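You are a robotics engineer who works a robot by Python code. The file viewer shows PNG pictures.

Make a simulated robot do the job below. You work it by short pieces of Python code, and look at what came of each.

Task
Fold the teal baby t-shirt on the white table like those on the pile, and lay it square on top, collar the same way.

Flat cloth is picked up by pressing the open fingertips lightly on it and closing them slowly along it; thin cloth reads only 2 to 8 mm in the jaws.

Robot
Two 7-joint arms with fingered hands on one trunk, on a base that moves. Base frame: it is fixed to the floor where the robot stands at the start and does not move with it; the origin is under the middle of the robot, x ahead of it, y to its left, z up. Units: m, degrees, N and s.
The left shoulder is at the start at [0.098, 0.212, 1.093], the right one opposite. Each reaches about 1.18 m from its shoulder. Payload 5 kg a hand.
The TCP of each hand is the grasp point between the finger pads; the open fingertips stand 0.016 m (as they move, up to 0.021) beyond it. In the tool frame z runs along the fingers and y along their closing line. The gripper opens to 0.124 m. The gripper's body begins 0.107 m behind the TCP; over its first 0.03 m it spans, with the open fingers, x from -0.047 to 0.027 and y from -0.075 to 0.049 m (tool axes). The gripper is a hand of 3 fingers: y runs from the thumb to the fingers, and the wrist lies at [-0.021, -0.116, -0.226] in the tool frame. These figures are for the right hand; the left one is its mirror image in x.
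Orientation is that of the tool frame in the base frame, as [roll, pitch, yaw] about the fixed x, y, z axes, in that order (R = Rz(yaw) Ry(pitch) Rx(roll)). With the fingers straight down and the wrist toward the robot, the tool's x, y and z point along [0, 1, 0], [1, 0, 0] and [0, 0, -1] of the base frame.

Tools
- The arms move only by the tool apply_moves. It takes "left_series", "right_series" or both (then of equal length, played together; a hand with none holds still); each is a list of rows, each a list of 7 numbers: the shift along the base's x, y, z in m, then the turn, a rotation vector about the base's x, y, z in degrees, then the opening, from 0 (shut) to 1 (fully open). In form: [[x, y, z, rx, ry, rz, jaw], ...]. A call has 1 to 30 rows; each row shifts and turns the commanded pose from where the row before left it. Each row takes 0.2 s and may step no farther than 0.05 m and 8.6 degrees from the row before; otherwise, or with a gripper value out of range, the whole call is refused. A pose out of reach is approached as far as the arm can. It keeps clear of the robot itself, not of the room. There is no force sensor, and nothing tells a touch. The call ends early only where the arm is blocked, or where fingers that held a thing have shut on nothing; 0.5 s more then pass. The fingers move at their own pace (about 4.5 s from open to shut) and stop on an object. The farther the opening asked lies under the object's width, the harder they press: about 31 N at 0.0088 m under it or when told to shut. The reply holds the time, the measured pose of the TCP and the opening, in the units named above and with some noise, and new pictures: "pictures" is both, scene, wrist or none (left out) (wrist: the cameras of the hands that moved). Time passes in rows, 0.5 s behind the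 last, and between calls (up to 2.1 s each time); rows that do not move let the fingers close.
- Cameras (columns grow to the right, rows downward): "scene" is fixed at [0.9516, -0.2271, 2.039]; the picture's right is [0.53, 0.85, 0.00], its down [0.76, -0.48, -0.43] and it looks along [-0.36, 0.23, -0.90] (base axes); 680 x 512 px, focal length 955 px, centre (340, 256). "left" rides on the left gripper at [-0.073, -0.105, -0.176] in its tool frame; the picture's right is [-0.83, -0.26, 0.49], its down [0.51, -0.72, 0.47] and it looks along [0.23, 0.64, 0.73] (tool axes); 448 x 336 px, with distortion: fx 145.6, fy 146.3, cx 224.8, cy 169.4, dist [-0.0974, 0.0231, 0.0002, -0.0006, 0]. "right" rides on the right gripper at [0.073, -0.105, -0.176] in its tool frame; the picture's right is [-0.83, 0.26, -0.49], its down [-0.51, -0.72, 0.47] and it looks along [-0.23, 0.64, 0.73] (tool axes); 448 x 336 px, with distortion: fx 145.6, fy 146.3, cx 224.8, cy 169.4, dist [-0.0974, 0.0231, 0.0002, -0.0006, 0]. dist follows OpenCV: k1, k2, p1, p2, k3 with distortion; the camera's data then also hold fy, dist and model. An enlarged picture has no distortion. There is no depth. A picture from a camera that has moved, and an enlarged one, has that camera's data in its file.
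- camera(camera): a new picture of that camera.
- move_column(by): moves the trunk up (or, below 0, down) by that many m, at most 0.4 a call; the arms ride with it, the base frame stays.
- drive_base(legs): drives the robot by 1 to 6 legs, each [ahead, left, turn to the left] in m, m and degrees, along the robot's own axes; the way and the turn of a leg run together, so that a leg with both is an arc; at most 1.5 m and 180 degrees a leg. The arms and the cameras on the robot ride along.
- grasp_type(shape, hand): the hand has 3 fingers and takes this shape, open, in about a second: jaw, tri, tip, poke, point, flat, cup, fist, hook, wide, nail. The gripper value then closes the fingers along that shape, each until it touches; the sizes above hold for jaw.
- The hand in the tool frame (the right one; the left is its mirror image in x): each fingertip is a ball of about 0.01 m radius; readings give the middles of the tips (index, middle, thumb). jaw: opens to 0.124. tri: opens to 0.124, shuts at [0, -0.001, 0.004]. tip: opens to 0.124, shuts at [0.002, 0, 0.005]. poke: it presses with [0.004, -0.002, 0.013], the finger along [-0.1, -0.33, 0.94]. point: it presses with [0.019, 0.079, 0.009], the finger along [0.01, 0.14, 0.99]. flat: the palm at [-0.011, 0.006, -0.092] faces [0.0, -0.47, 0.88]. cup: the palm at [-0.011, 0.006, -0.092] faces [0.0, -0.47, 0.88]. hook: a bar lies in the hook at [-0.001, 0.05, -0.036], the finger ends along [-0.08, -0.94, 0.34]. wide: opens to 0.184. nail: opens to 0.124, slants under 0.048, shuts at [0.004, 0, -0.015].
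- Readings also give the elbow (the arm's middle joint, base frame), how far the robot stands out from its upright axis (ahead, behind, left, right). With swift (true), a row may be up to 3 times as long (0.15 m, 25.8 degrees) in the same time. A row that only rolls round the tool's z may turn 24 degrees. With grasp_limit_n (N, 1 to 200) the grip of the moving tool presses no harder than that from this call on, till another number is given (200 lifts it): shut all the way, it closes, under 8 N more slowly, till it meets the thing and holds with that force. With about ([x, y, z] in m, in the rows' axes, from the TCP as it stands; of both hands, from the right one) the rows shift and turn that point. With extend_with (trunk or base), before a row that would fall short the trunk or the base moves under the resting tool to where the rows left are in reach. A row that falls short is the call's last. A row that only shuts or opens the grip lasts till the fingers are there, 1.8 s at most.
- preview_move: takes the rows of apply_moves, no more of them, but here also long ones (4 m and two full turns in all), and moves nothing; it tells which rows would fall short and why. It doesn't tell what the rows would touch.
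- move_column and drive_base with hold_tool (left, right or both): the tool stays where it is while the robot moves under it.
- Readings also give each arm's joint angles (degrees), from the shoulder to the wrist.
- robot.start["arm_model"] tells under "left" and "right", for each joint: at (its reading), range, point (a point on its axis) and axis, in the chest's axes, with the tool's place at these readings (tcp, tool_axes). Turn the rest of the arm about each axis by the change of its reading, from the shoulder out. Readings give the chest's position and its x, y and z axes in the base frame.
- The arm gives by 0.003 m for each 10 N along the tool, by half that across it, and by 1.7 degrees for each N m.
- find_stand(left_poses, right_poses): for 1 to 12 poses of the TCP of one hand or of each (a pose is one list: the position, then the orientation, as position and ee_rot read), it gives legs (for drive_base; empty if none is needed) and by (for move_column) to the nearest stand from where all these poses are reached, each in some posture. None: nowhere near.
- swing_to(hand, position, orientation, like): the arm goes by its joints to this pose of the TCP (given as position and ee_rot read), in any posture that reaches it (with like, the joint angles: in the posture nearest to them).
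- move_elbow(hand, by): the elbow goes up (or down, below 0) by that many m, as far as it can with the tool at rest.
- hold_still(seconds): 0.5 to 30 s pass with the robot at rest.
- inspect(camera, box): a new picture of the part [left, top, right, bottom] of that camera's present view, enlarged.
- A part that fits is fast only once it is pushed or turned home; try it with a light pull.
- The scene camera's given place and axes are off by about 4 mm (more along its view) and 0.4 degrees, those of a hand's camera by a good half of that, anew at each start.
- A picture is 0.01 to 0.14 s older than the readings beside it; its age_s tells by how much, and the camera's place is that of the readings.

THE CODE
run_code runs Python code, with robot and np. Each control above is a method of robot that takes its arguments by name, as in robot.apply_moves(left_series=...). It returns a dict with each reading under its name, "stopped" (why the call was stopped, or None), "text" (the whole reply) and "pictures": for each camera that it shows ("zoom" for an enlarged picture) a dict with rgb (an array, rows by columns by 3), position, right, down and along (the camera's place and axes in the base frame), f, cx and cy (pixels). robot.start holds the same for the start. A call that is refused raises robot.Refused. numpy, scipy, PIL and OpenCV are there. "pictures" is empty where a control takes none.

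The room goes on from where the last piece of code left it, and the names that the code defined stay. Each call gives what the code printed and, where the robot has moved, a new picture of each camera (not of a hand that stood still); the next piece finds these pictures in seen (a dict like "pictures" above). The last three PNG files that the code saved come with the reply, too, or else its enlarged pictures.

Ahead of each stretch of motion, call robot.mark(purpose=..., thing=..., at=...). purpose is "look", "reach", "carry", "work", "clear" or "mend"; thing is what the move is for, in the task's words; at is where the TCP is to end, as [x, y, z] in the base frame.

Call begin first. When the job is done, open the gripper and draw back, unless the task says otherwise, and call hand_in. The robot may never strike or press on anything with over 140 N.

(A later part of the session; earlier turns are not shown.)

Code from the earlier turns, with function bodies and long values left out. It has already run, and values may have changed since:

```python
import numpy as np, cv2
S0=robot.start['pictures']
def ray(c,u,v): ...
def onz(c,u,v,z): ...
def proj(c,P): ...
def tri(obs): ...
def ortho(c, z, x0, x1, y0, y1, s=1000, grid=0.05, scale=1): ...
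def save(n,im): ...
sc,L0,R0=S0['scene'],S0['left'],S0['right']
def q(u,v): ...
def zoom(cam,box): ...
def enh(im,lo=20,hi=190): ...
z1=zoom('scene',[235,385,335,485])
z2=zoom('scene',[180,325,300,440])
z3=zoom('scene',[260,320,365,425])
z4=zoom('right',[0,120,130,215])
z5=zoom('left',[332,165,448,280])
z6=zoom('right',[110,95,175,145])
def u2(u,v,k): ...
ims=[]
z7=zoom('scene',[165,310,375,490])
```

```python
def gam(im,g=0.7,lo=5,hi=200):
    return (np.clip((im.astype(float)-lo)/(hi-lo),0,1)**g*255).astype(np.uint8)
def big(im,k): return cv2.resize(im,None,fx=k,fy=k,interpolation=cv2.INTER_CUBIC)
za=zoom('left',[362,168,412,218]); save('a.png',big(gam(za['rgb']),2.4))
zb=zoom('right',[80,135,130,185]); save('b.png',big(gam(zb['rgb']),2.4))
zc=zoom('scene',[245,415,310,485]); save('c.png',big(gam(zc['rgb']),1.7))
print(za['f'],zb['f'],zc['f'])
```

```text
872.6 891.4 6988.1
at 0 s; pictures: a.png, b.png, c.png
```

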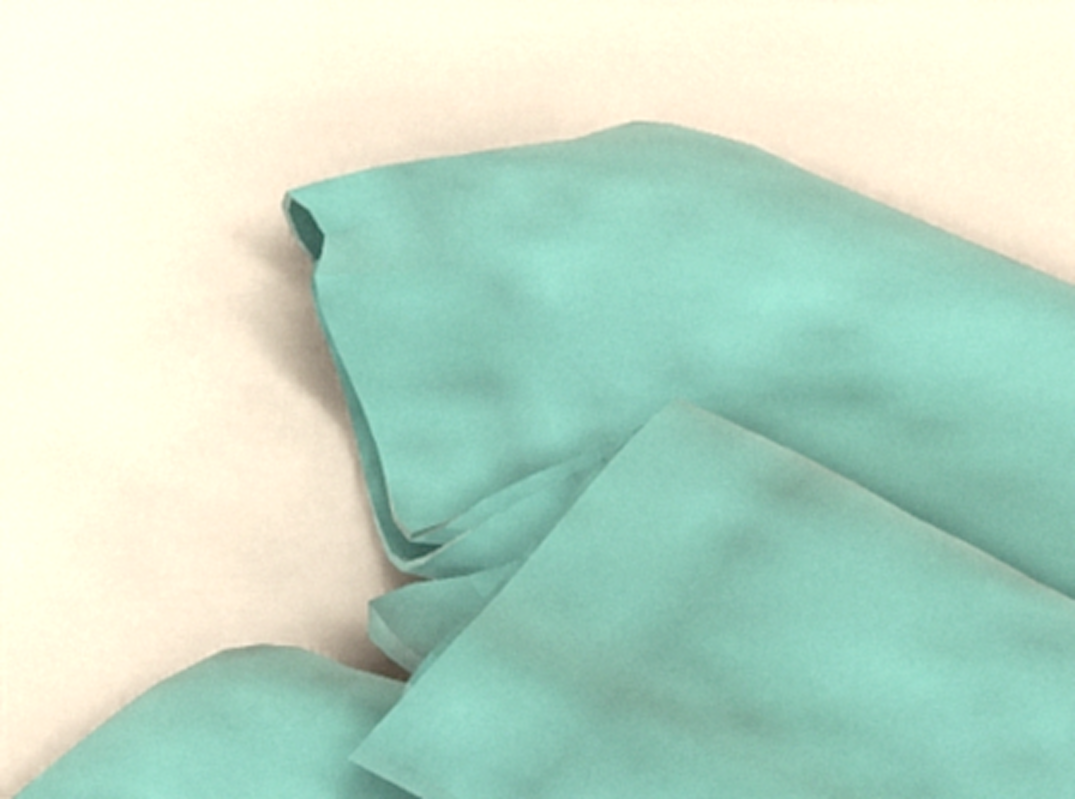

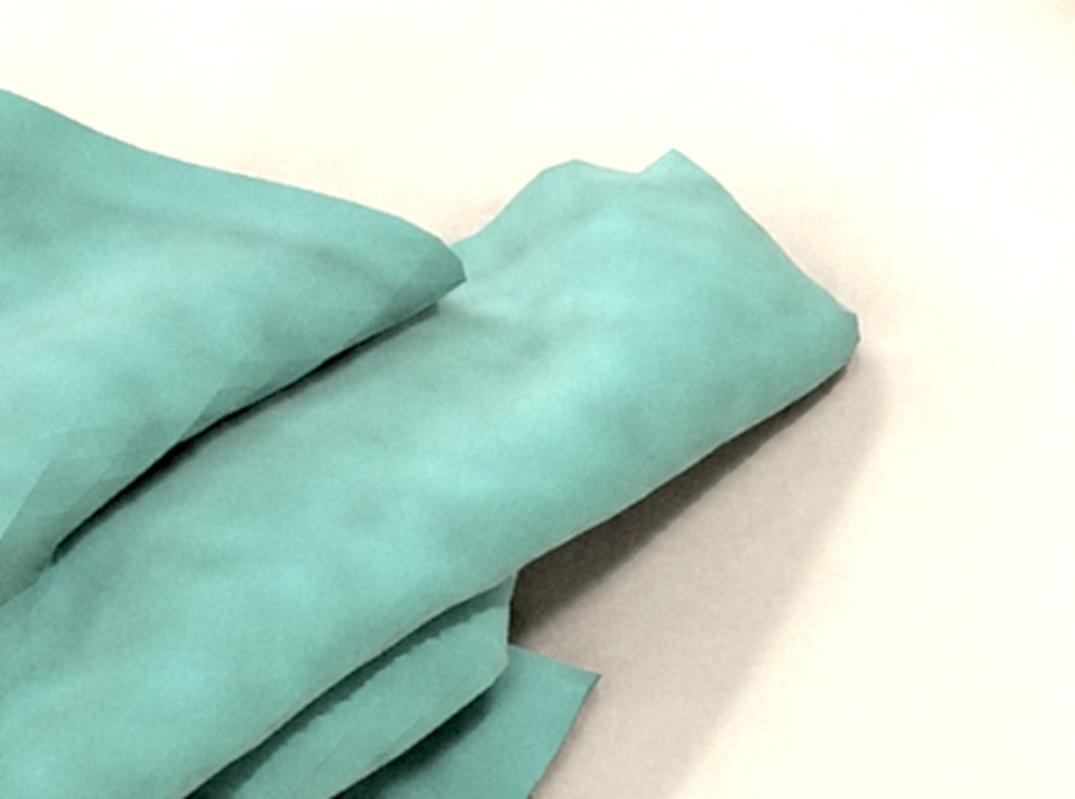

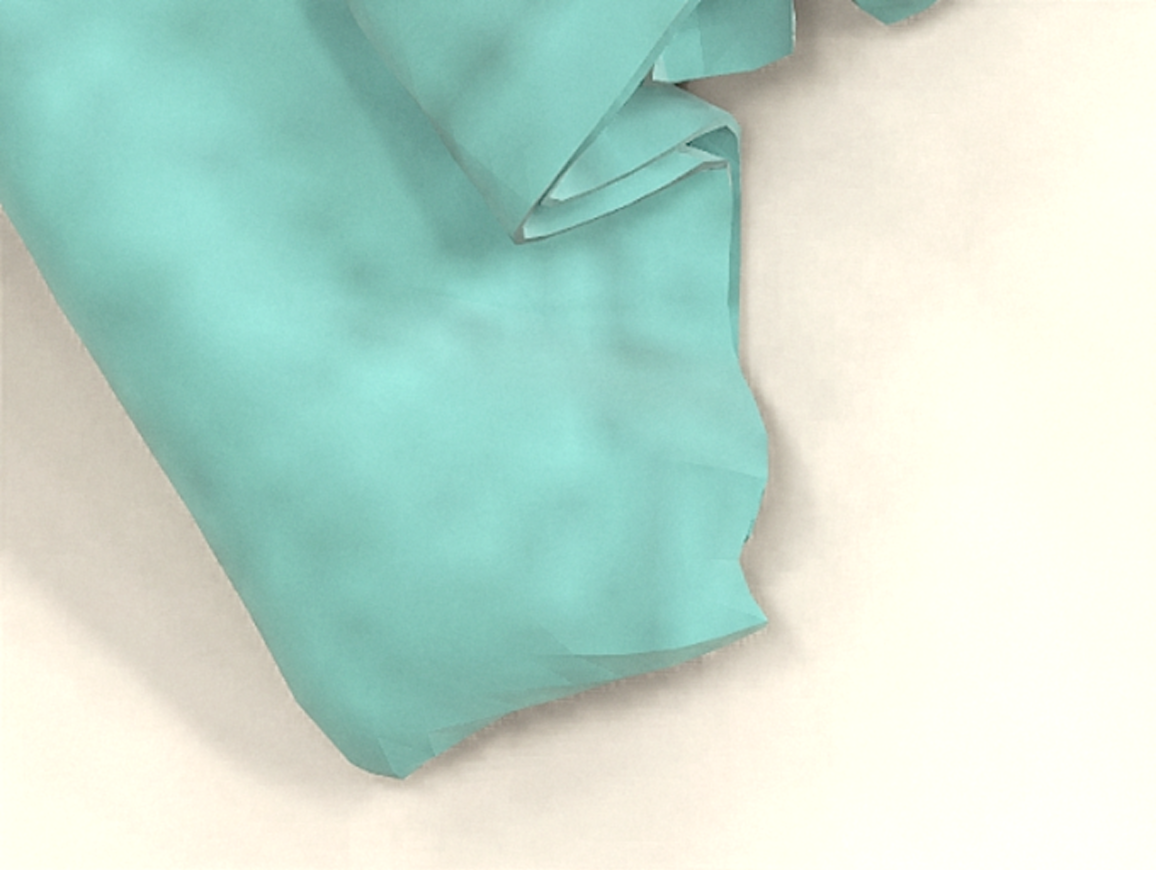

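```python
from scipy.spatial.transform import Rotation as Rot, Slerp
from scipy.interpolate import PchipInterpolator
RN=np.array([[0,1,0],[1,0,0],[0,0,-1.]]).T
def ori(yaw=0,tilt=0,roll=0):
    # yaw about base z from 'wrist toward robot'; tilt>0: fingers point away from the wrist side; roll about tool y
    return Rot.from_euler('z',yaw,degrees=True)*Rot.from_matrix(RN)*Rot.from_euler('y',roll,degrees=True)*Rot.from_euler('x',-tilt,degrees=True)
def rd(r,h): return np.array(r[h+'_position']),Rot.from_euler('xyz',r[h+'_ee_rot'],degrees=True)
cmd={h:[*rd(robot.start,h),1.0] for h in ('left','right')}
last=robot.start
def spline(h,wps):
    # wps: list of (row count, p, R, jaw); returns one pose per row
    p0,R0_,j0=cmd[h]
    t=[0];P=[p0];Rs=[R0_];J=[j0]
    for n,p,R,j in wps:
        t.append(t[-1]+n);P.append(P[-1] if p is None else np.array(p,float));Rs.append(Rs[-1] if R is None else R);J.append(J[-1] if j is None else j)
    t=np.array(t,float);ts=np.arange(1,t[-1]+1)
    from scipy.interpolate import CubicHermiteSpline
    def smooth(Y):
        Y=np.array(Y,float);d=PchipInterpolator(t,Y).derivative()(t) if len(t)>2 else np.zeros_like(Y)
        d[0]=0.4*(Y[1]-Y[0])/(t[1]-t[0]);d[-1]=0.3*(Y[-1]-Y[-2])/(t[-1]-t[-2])
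        return CubicHermiteSpline(t,Y,d)(ts)
    Ps=smooth(P)
    ang=np.r_[0,np.cumsum([(Rs[i+1]*Rs[i].inv()).magnitude()+1e-6 for i in range(len(Rs)-1)])]
    RR=Slerp(ang,Rot.concatenate(Rs))(np.clip(smooth(ang),0,ang[-1]))
    Js=np.interp(ts,t,J)
    return [(Ps[i],RR[i],float(Js[i])) for i in range(len(ts))]
def rows(h,poses):
    p,R,_=cmd[h];out=[]
    for p2,R2,j in poses:
        out.append([*map(float,p2-p),*map(float,(R2*R.inv()).as_rotvec(degrees=True)),float(np.clip(j,0,1))]);p,R=p2,R2
    return out
def status(r):
    print('t',r['time_s'],'stopped',r['stopped'])
    for h in ('left','right'):
        p,R=rd(r,h)
        print(h,p,'err mm',((p-cmd[h][0])*1000).round(1),'deg %.1f'%np.degrees((R*cmd[h][1].inv()).magnitude()),'grip',r[h+'_grip_width'],'elbow',r[h+'_elbow'],'q',r[h+'_joint angles'])
def tips(r,h):
    p,R=rd(r,h);return (p+R.apply(np.array(r[h+'_fingertips']))).round(4)
def play(left=None,right=None,preview=False,quiet=False,**kw):
    global last
    PP={h:v for h,v in (('left',left),('right',right)) if v}
    n=max(len(v) for v in PP.values())
    for h in PP: PP[h]=PP[h]+[PP[h][-1]]*(n-len(PP[h]))
    RW={h:rows(h,PP[h]) for h in PP}
    for h in RW:
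        a=np.array(RW[h]);ms,ma=np.linalg.norm(a[:,:3],axis=1).max(),np.linalg.norm(a[:,3:6],axis=1).max()
        if preview: print(h,'rows',n,'max step %.3f %.1f'%(ms,ma))
        assert preview or kw.get('swift') or (ms<=0.05 and ma<=8.6),(h,ms,ma)
    if preview:
        k=int(np.ceil(n/30));idx=sorted(set(list(range(k-1,n,k))+[n-1]))
        r=robot.preview_move(**{h+'_series':rows(h,[PP[h][i] for i in idx]) for h in PP});print(r['text']);return r
    for i in range(0,n,30):
        r=robot.apply_moves(**{h+'_series':RW[h][i:i+30] for h in RW},**kw);last=r
        for h in PP: cmd[h]=list(PP[h][min(i+30,n)-1])
        if r['stopped']:
            print(r['text'])
            for h in PP: cmd[h][0],cmd[h][1]=rd(r,h)
            break
    if not quiet: status(r)
    return r
print('board outline',[onz(sc,u,v,0.905)[:2].round(3).tolist() for u,v in [(530,158),(490,158),(465,175),(460,200),(485,255),(520,340),(560,430),(680,220)]])
print('iron',[onz(sc,u,v,z).round(3).tolist() for u,v,z in [(570,292,0.92),(680,392,0.92),(615,243,1.03)]])
A=np.array([0.6045,-0.0628,0.820])
RA=ori(-55,28)
gA=np.array([0.5905,-0.0855,0.818])-RA.apply([0,0,0.005])
preA=gA-RA.apply([0,0,0.07])
print(gA,preA,'wrist',gA+RA.apply([0.021,-0.116,-0.226]))
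pl=spline('left',[(16,preA,RA,0.36)])
play(left=pl,preview=True)
play(left=spline('left',[(16,preA,RA,0.36),(5,gA,RA,.36)]),preview=True);
```

```text
board outline [[0.506, 0.365], [0.477, 0.319], [0.481, 0.274], [0.509, 0.245], [0.594, 0.225], [0.714, 0.192], [0.833, 0.163], [0.691, 0.476]]
iron [[0.699, 0.28, 0.92], [0.875, 0.31, 0.92], [0.702, 0.314, 1.03]]
[ 0.58915361 -0.08357716  0.82241474] [ 0.57030416 -0.05665736  0.88422107] wrist [0.48675221 0.09927958 0.96750219]
left rows 16 max step 0.024 5.0
every row is in reach
left fingertips at the last pose, as now bent (base frame): [[0.6, -0.115, 0.914], [0.621, -0.101, 0.914], [0.534, -0.005, 0.849]]
left rows 21 max step 0.023 5.4
every row is in reach
left fingertips at the last pose, as now bent (base frame): [[0.619, -0.142, 0.853], [0.64, -0.128, 0.852], [0.553, -0.032, 0.787]]
at 0 s; pictures: scene
```

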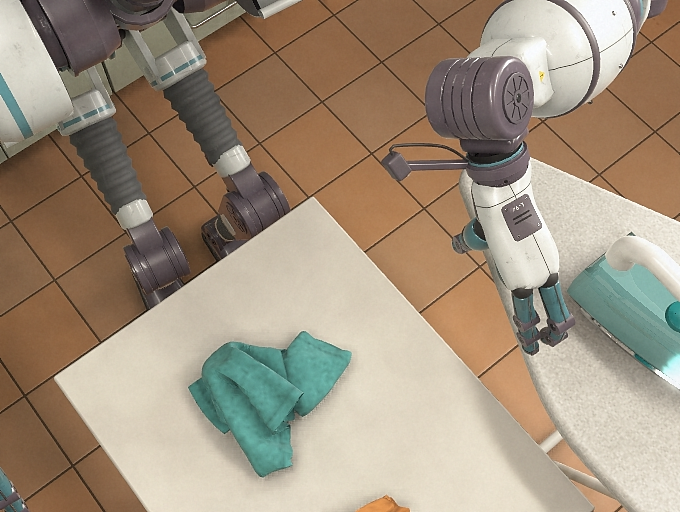

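```python
RA=ori(-52,26)
gA=np.array([0.5905,-0.0855,0.818])-RA.apply([0,0,0.007])
preA=gA-RA.apply([0,0,0.06])
robot.mark(purpose='reach',thing='hem corner of the teal baby t-shirt',at=gA.tolist())
r=play(left=spline('left',[(16,preA,RA,0.36)]))
print(r['left_fingertips'],tips(r,'left'),r['chest position'])
```

```text
t 3.8 stopped None
left [ 0.5717 -0.0625  0.8785] err mm [-0.7 -0.1  0.3] deg 0.2 grip 0.0436 elbow [0.4119, 0.542, 0.942] q [98.2, 47.5, -71.0, 139.9, 35.3, -52.7, 45.9]
right [ 0.5558 -0.4153  1.0377] err mm [0. 0. 0.] deg 0.0 grip 0.1236 elbow [0.049, -0.6409, 1.3019] q [58.4, 117.2, -11.9, 131.5, 94.2, -52.5, 40.9]
[[-0.0075, 0.0292, 0.0059], [0.0152, 0.0321, 0.0056], [0.0002, -0.0297, 0.0033]] [[ 0.5836 -0.0898  0.886 ]
 [ 0.6029 -0.0778  0.8876]
 [ 0.5563 -0.0425  0.8625]] [0.0814, -0.0, 1.105]
at 4 s; pictures: scene, left
```

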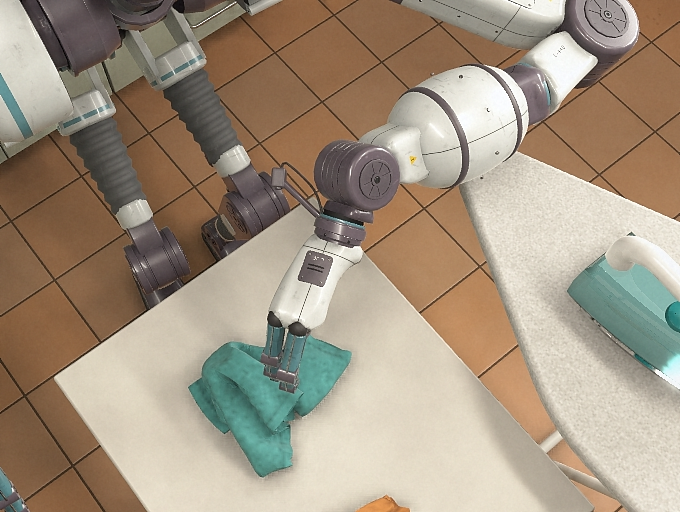

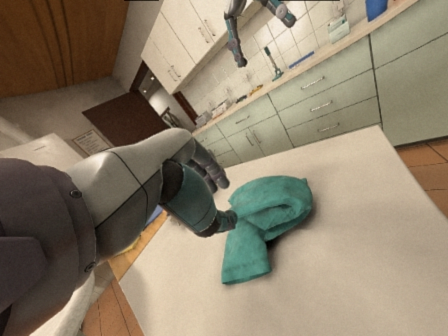

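```python
a=S0['scene']['rgb'].astype(float);b=seen['scene']['rgb'].astype(float)
def shift(a,b,box):
    l,t,r_,bt=box
    return np.round(cv2.phaseCorrelate(a[t:bt,l:r_].mean(2),b[t:bt,l:r_].mean(2))[0],2)
print('iron shift px',shift(a,b,[575,225,680,400]),'board edge',shift(a,b,[520,380,680,500]))
robot.mark(purpose='reach',thing='hem corner of the teal baby t-shirt',at=gA.tolist())
r=robot.move_elbow(hand='left',by=0.25);last=r;print(r['text'][:300]);status(r)
zl2=zoom('left',[185,150,325,295]);save('a.png',big(gam(zl2['rgb']),2.4))
zs=zoom('scene',[240,345,340,445]);
im=big(zs['rgb'],1.5)
for p in proj(zs,tips(r,'left')): cv2.circle(im,tuple((p*1.5).astype(int)),int(0.01*zs['f']/1.25*1.5),(255,0,0),1)
save('b.png',im)
zr2=zoom('right',[0,60,130,200]);save('c.png',big(gam(zr2['rgb']),2.4))
```

```text
iron shift px [ 0.02 -0.01] board edge [0.04 0.03]
time_s: 6.4
left_position: [0.5717, -0.0621, 0.8786]
left_ee_rot: [154.0, -0.1, 38.0]
left_grip_width: 0.0432
left_shape: jaw
left_fingertips: [[-0.0086, 0.0324, 0.004], [0.0153, 0.0309, 0.0053], [0.0006, -0.0339, 0.0032]]
left_joint angles: [144.6, 43.9, -121.0, 139.8, 12.0, -37.7, 90.9]
left_elbow
t 6.4 stopped None
left [ 0.5717 -0.0621  0.8786] err mm [-0.7  0.3  0.4] deg 0.1 grip 0.0432 elbow [0.449, 0.521, 1.1961] q [144.6, 43.9, -121.0, 139.8, 12.0, -37.7, 90.9]
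right [ 0.5559 -0.4152  1.0376] err mm [ 0.1  0.1 -0.1] deg 0.0 grip 0.1236 elbow [0.0491, -0.6411, 1.3028] q [58.2, 117.1, -12.0, 131.5, 93.9, -52.4, 41.0]
at 6 s; pictures: scene, a.png, b.png, c.png
```

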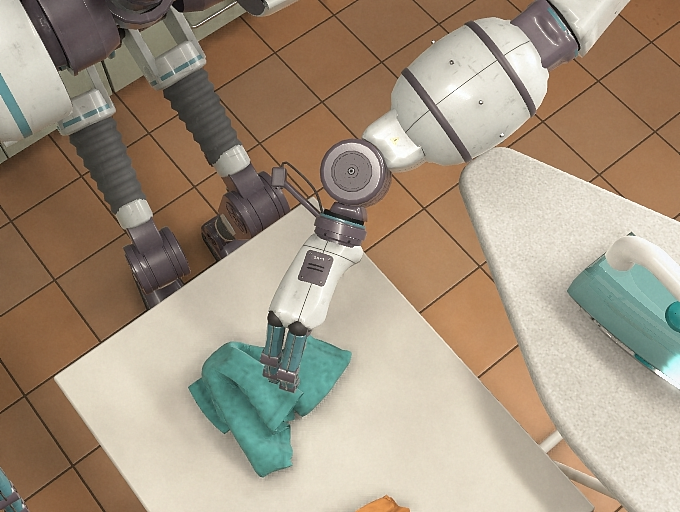

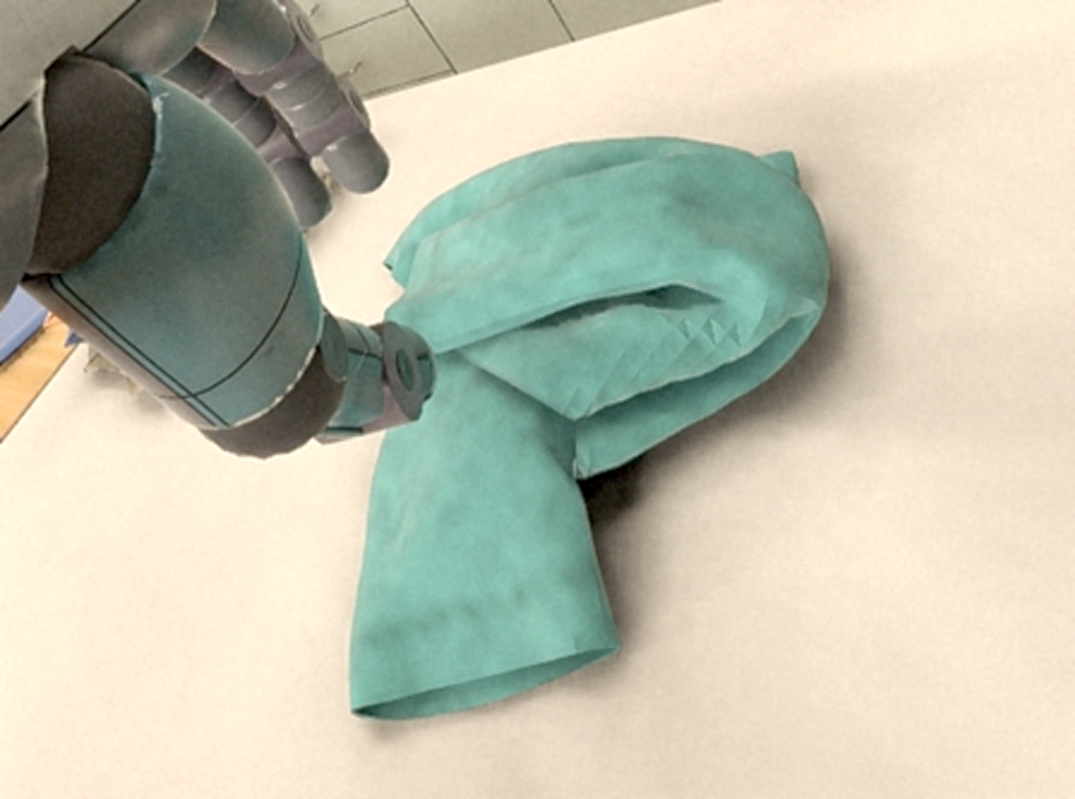

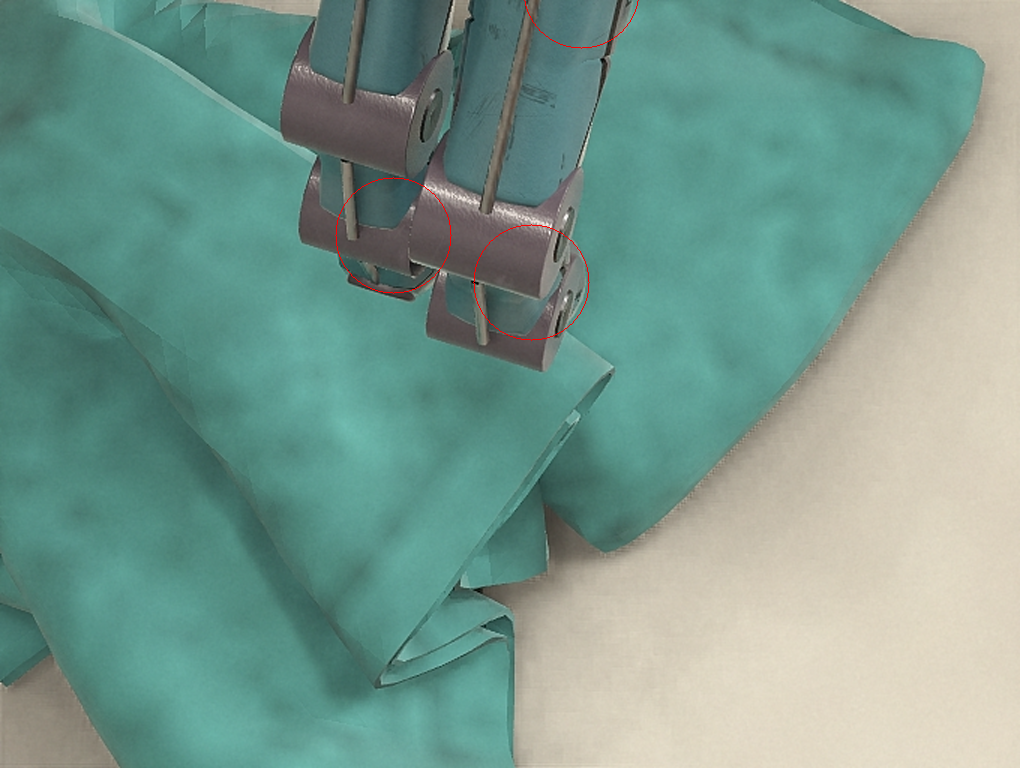

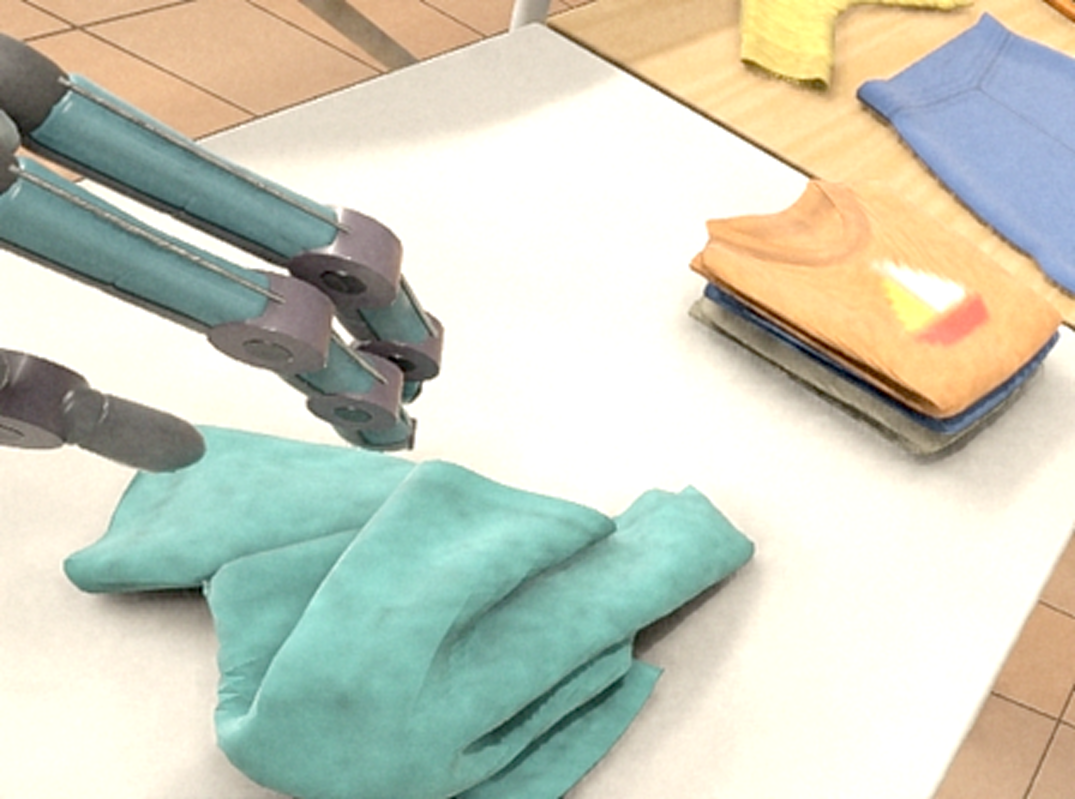

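```python
def hitline(c1,uv,c2,a,b):
    o,d=ray(c1,*uv);o2,da=ray(c2,*a);_,db=ray(c2,*b);n=np.cross(da,db)
    return (o+d*((o2-o)@n)/(d@n)).round(4)
sa,sb=u2(997,486,1.6),u2(740,295,1.6)
for uv in [(440,353),(520,326),(600,300)]:
    print('seam',hitline(zl2,u2(*uv,2.4),z2,sa,sb))
for uv in [(465,357),(520,388),(575,418)]:
    print('under',hitline(zl2,u2(*uv,2.4),z2,u2(885,395,1.6),u2(838,190,1.6)))
print('cuff top',tri([(z3,*u2(850,260,1.6)),(zl2,*u2(352,712,2.4))]))
print('cuff low',tri([(z3,*u2(478,88,1.6)),(zl2,*u2(620,648,2.4))]))
print('armpit',tri([(z3,*u2(345,232,1.6)),(zl2,*u2(580,478,2.4))]))
print('R cuff near',tri([(z2,*u2(174,443,1.6)),(zl2,*u2(793,151,2.4))]))
L1=seen['left']
print('table corner',tri([(sc,54.5,377),(L1,379,124)]),tri([(R0,*q(285,716)),(L1,379,124)]))
print('thumb',tri([(zr2,*u2(178,445,2.4)),(zl2,*u2(415,365,2.4))]),'index',tri([(zr2,*u2(385,425,2.4)),(zl2,*u2(362,165,2.4))]),tips(last,'left'))
print(proj(zr2,tips(last,'left'))*2.4,proj(zl2,tips(last,'left'))*2.4)
```

```text
seam [ 0.587  -0.0694  0.819 ]
seam [ 0.5573 -0.0813  0.8224]
seam [ 0.5313 -0.0916  0.8251]
under [ 0.5852 -0.0748  0.8095]
under [ 0.5534 -0.0643  0.8155]
under [ 0.5282 -0.0559  0.8211]
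cuff top (array([0.5817, 0.0262, 0.792 ]), [0.0003, 0.0003])
cuff low (array([ 0.5173, -0.0143,  0.7899]), [0.002, 0.002])
armpit (array([ 0.5331, -0.0483,  0.8025]), [0.0001, 0.0001])
R cuff near (array([ 0.5038, -0.1878,  0.7908]), [0.0005, 0.0005])
table corner (array([ 0.3876, -0.3364,  0.7829]), [0.002, 0.002]) (array([ 0.3885, -0.3358,  0.7839]), [0.0027, 0.0027])
thumb (array([ 0.5591, -0.0435,  0.8559]), [0.0032, 0.0032]) index (array([ 0.5889, -0.0925,  0.8865]), [0.001, 0.001]) [[ 0.5839 -0.0917  0.8892]
 [ 0.6023 -0.0764  0.8874]
 [ 0.5543 -0.0388  0.8609]]
[[363.92021774 428.63556058]
 [372.75091965 380.47035691]
 [134.43018968 444.69920098]] [[362.6097102  159.05543177]
 [304.93177665 200.01740435]
 [397.1160544  369.61015718]]
at 6 s; pictures: none, as the robot has not moved
```

```python
RA=ori(-58,28)
T=np.array([0.588,-0.077,0.8175])
gA=T-RA.apply([0,-0.011,0.004])
print(gA)
robot.mark(purpose='reach',thing='hem corner of the teal baby t-shirt',at=gA.tolist())
back=-0.003*RA.apply([0,1,0])*[1,1,0]
r=play(left=spline('left',[(7,gA+back,RA,0.36)]))
print(tips(r,'left'))
zl2=zoom('left',[180,150,300,280]);save('a.png',big(gam(zl2['rgb']),2.4))
zr2=zoom('right',[10,90,120,190]);save('c.png',big(gam(zr2['rgb']),2.4))
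```

```text
[ 0.59215167 -0.08364406  0.82619598]
t 8.3 stopped None
left [ 0.5905 -0.081   0.8262] err mm [-0.2  0.4  0. ] deg 0.2 grip 0.0432 elbow [0.4669, 0.514, 1.141] q [135.9, 42.8, -120.1, 133.4, 1.6, -30.3, 90.9]
right [ 0.5559 -0.4153  1.0375] err mm [ 0.1  0.  -0.2] deg 0.0 grip 0.1236 elbow [0.0491, -0.6411, 1.3028] q [58.3, 117.1, -12.0, 131.5, 94.0, -52.4, 40.9]
[[ 0.5995 -0.1114  0.8379]
 [ 0.6193 -0.098   0.836 ]
 [ 0.5759 -0.0566  0.8075]]
at 8 s; pictures: scene, left, a.png, c.png
```

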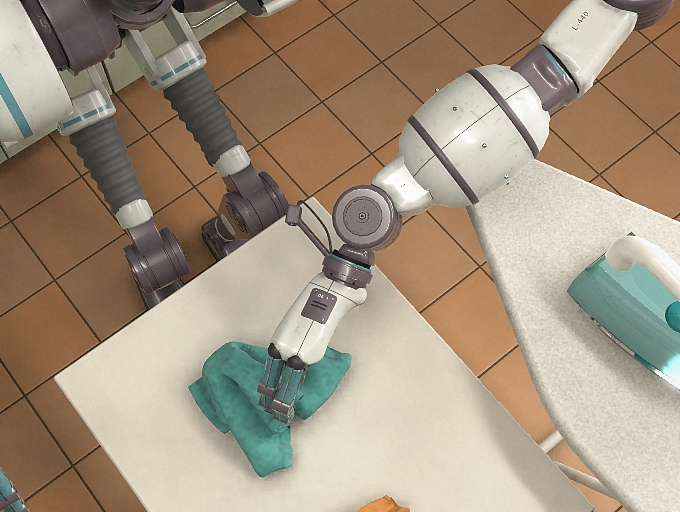

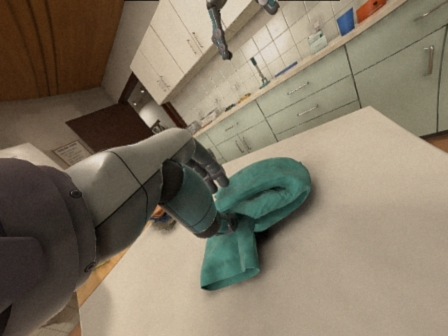

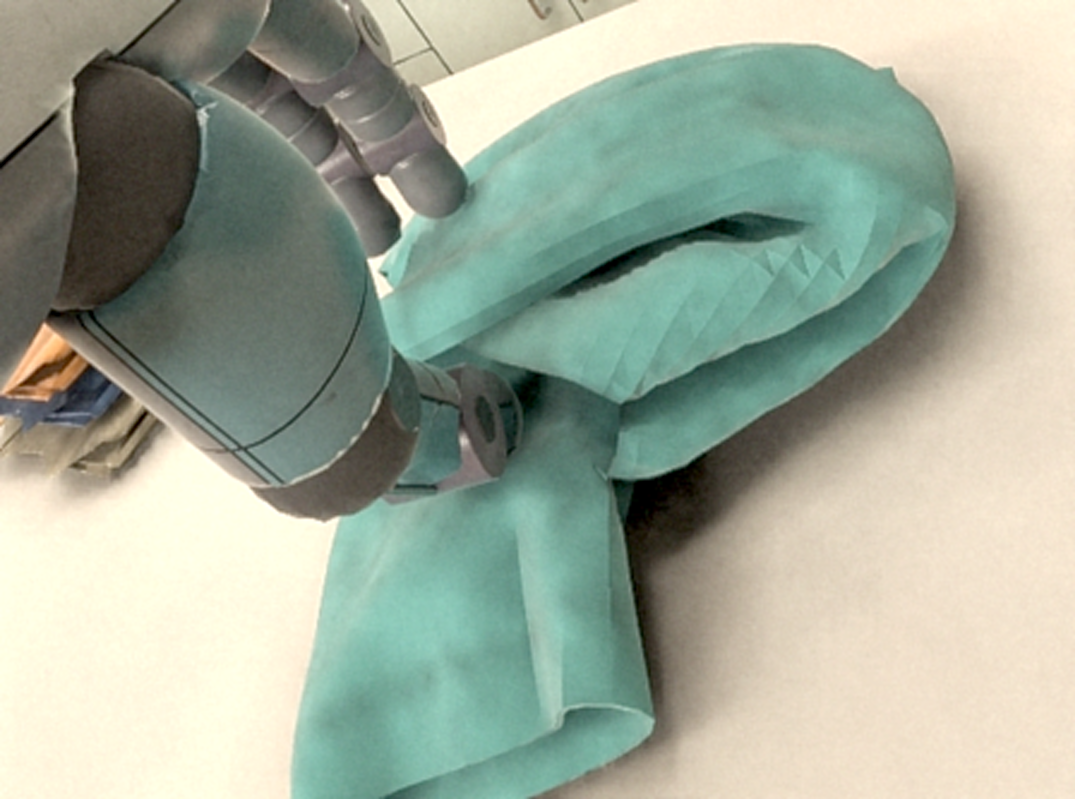

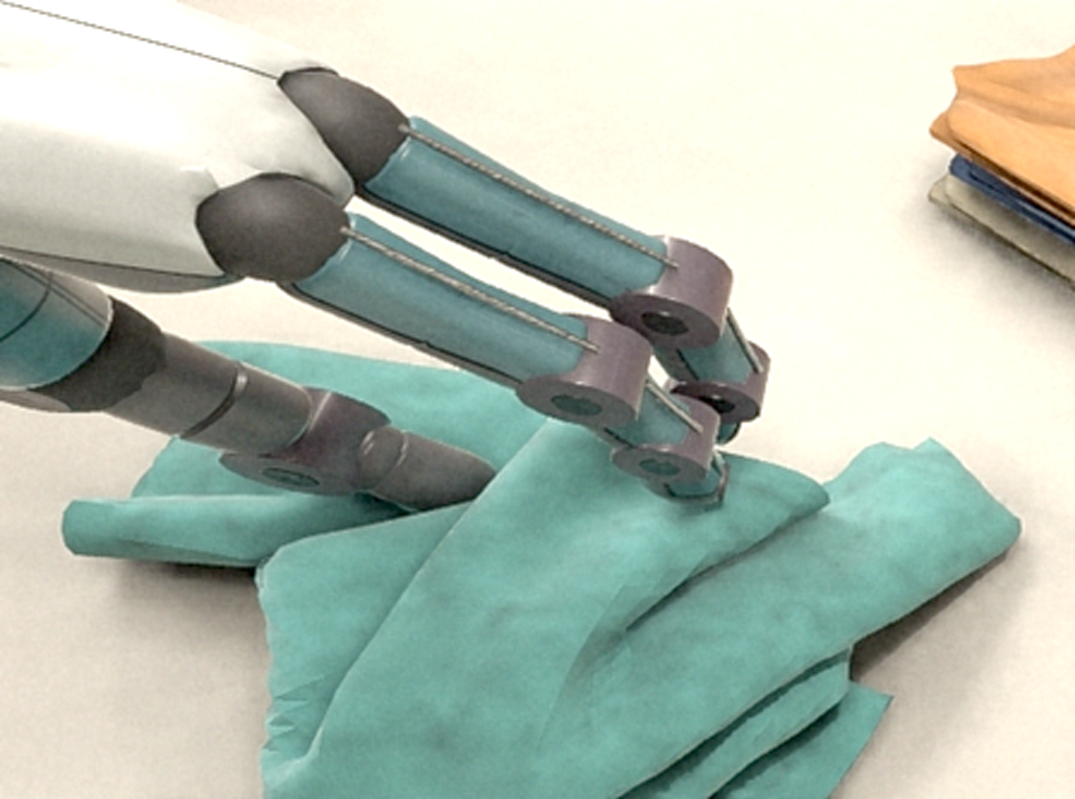

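```python
robot.mark(purpose='reach',thing='hem corner of the teal baby t-shirt',at=gA.tolist())
fw=RA.apply([0,1,0])*[1,1,0]
r=play(left=spline('left',[(4,gA+0.003*fw+[0,0,0.003],RA,0.17),(5,gA+0.002*fw+[0,0,0.002],RA,0.0),(2,None,None,0.0)]))
print(tips(r,'left'))
robot.mark(purpose='work',thing='teal baby t-shirt: lift the hem corner',at=(gA+[-0.01,0.005,0.04]).tolist())
r=play(left=spline('left',[(4,gA+[-0.01,0.005,0.04],RA,0.0)]))
zl2=zoom('left',[180,150,300,280]);save('a.png',big(gam(zl2['rgb']),2.4))
zr2=zoom('right',[10,80,120,190]);save('c.png',big(gam(zr2['rgb']),2.4))
```

```text
t 11.1 stopped None
left [ 0.593  -0.0852  0.8285] err mm [-0.1 -0.1  0.3] deg 0.3 grip 0.0056 elbow [0.4701, 0.5099, 1.1429] q [135.9, 42.2, -119.7, 133.0, 2.2, -30.4, 90.8]
right [ 0.5558 -0.4153  1.0377] err mm [0. 0. 0.] deg 0.0 grip 0.1236 elbow [0.0491, -0.6411, 1.3028] q [58.3, 117.1, -12.0, 131.5, 94.0, -52.4, 40.9]
[[ 0.5931 -0.1031  0.8307]
 [ 0.6098 -0.0843  0.8308]
 [ 0.5878 -0.083   0.8245]]
t 12.3 stopped None
left [ 0.5816 -0.0781  0.8663] err mm [-0.6  0.5  0.1] deg 0.2 grip 0.0052 elbow [0.456, 0.5191, 1.1779] q [142.0, 43.5, -120.7, 135.8, 6.7, -29.6, 90.6]
right [ 0.5556 -0.4153  1.0379] err mm [-0.2  0.   0.2] deg 0.0 grip 0.1236 elbow [0.049, -0.6409, 1.3019] q [58.4, 117.1, -11.9, 131.5, 94.2, -52.5, 40.8]
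at 12 s; pictures: scene, left, a.png, c.png
```

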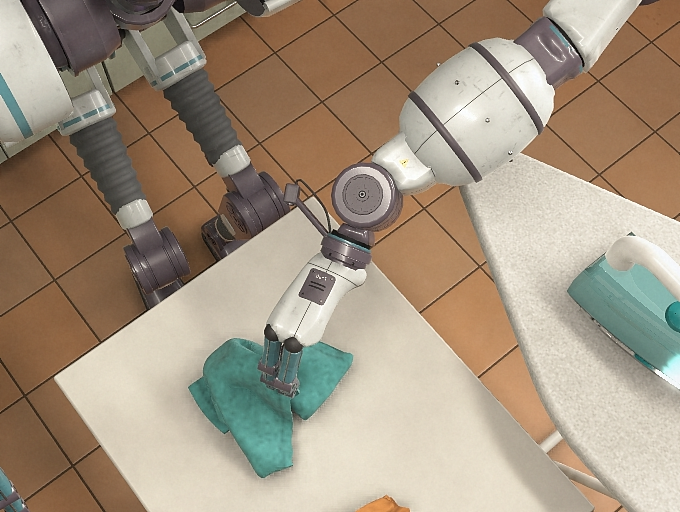

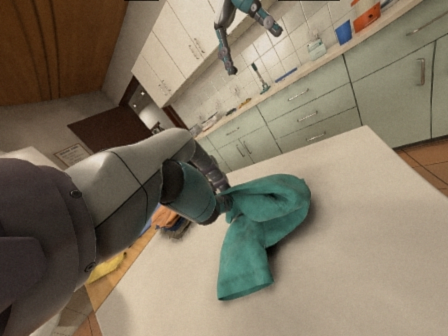

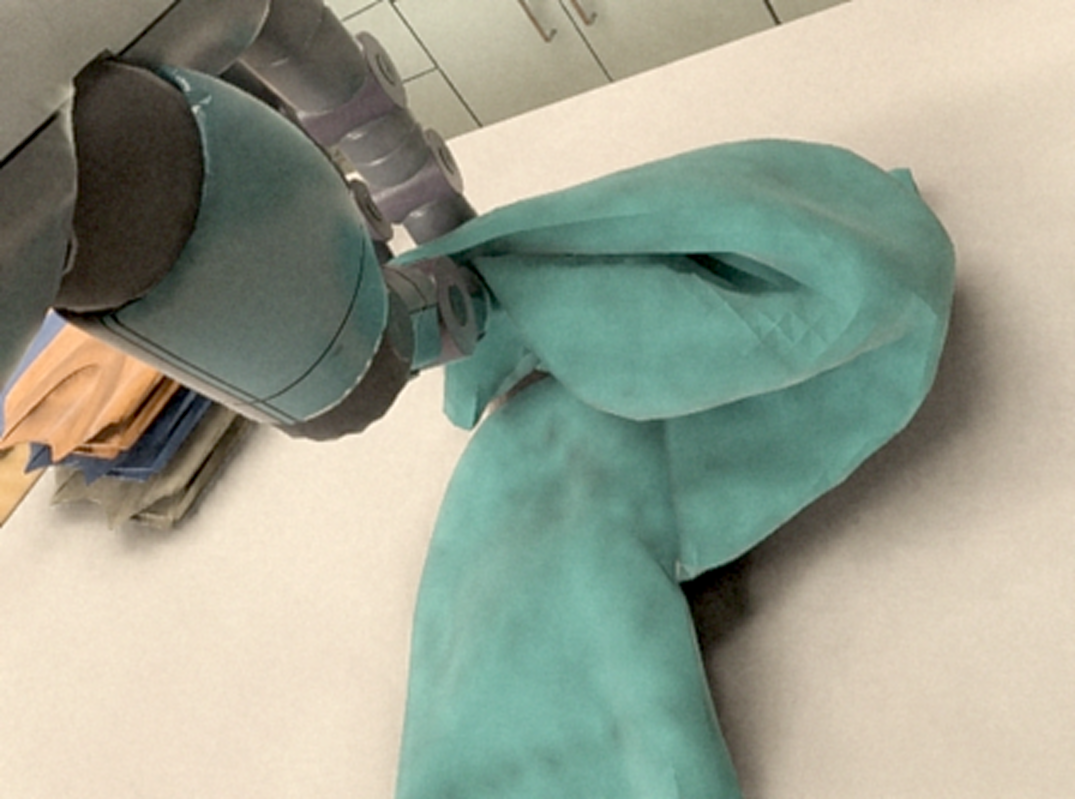

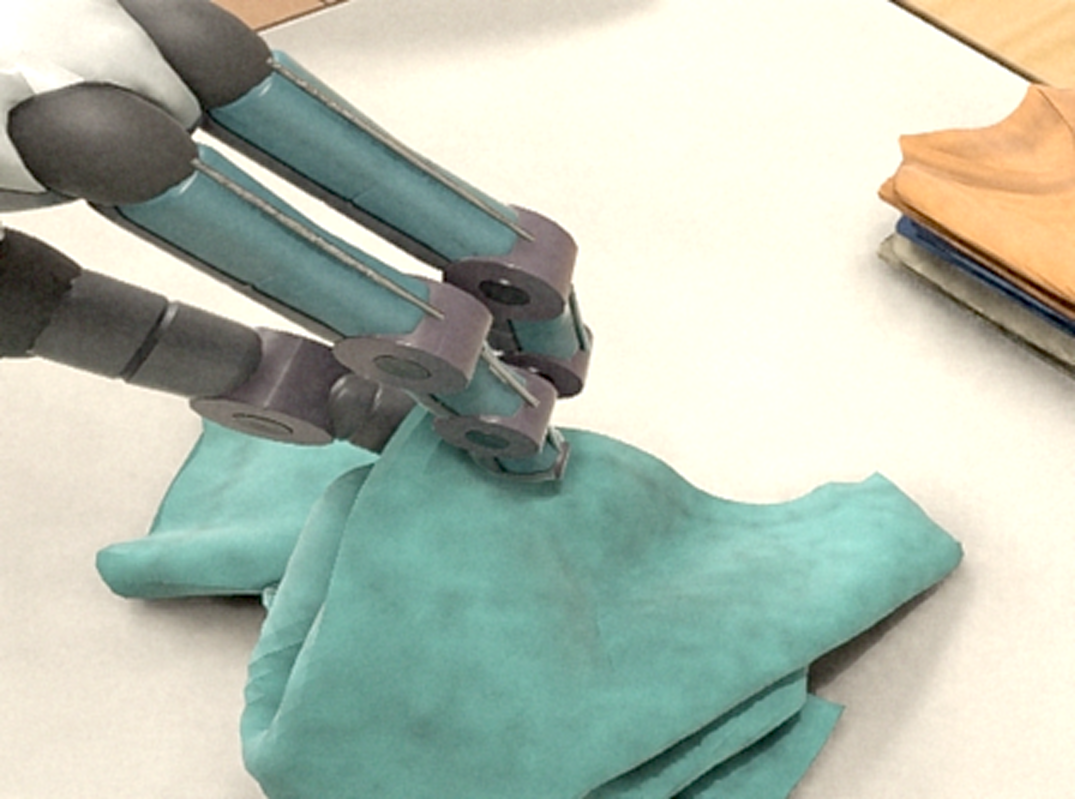

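```python
za=zoom('left',[205,180,260,235]);save('a.png',big(gam(za['rgb'],0.55),2.4))
zs=zoom('scene',[250,355,330,435]);save('b.png',big(gam(zs['rgb']),1.6))
zr2=zoom('right',[30,115,85,170]);save('c.png',big(gam(zr2['rgb']),2.4))
print(last['left_fingertips'], proj(za,tips(last,'left'))*2.4)
```

```text
[[-0.0089, 0.0149, 0.0052], [0.017, 0.0082, 0.002], [-0.0017, -0.0056, 0.0011]] [[467.63022129 138.84737766]
 [270.18628135 291.45253919]
 [444.75535136 321.92737711]]
at 12 s; pictures: a.png, b.png, c.png
```

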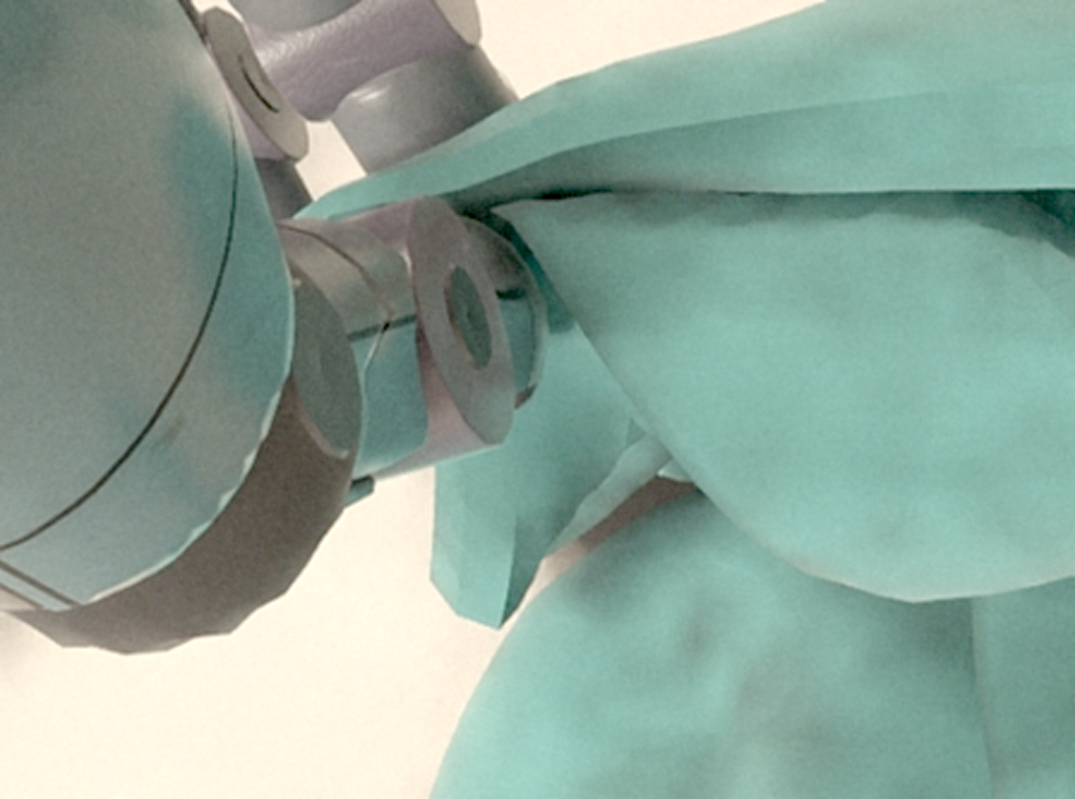

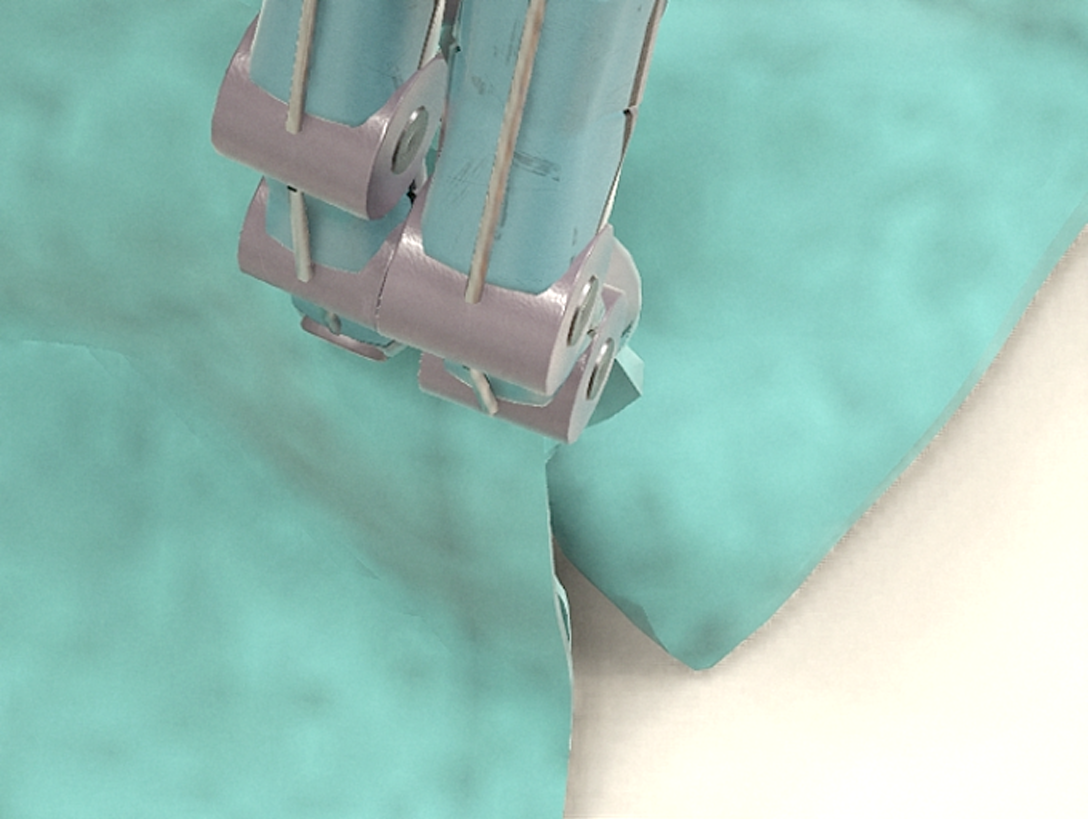

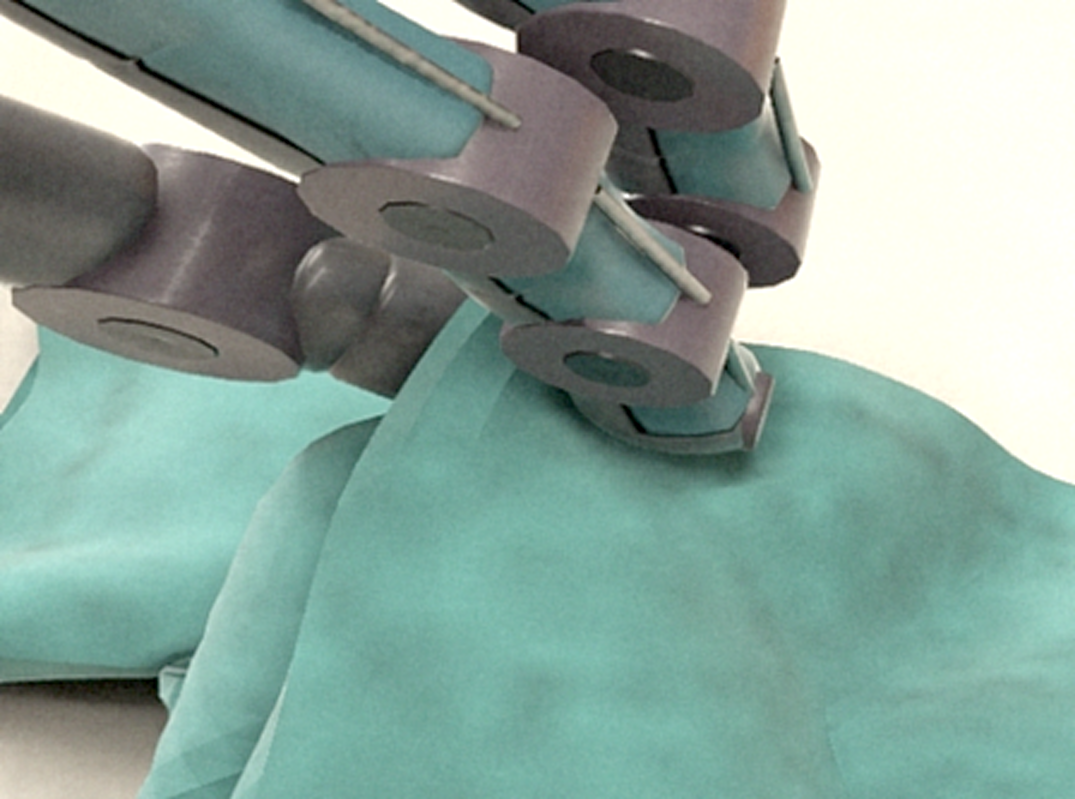

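```python
p1=np.array([0.53,-0.06,0.935])
robot.mark(purpose='work',thing='teal baby t-shirt: unfold by the hem corner',at=p1.tolist())
r=play(left=spline('left',[(7,p1,ori(-52,0),0.0)]))
zl2=zoom('left',[180,150,340,310]);save('a.png',big(gam(zl2['rgb']),2.4))
zr2=zoom('right',[0,70,130,210]);save('c.png',big(gam(zr2['rgb']),2.4))
```

```text
t 14.4 stopped None
left [ 0.5301 -0.0601  0.9354] err mm [ 0.1 -0.1  0.4] deg 0.1 grip 0.005 elbow [0.42, 0.429, 1.3749] q [169.8, 30.4, -124.9, 135.1, 74.9, -33.4, 61.9]
right [ 0.5559 -0.4151  1.0377] err mm [0.1 0.2 0. ] deg 0.0 grip 0.1236 elbow [0.049, -0.6409, 1.3019] q [58.4, 117.2, -11.9, 131.5, 94.2, -52.5, 40.8]
at 15 s; pictures: scene, left, a.png, c.png
```

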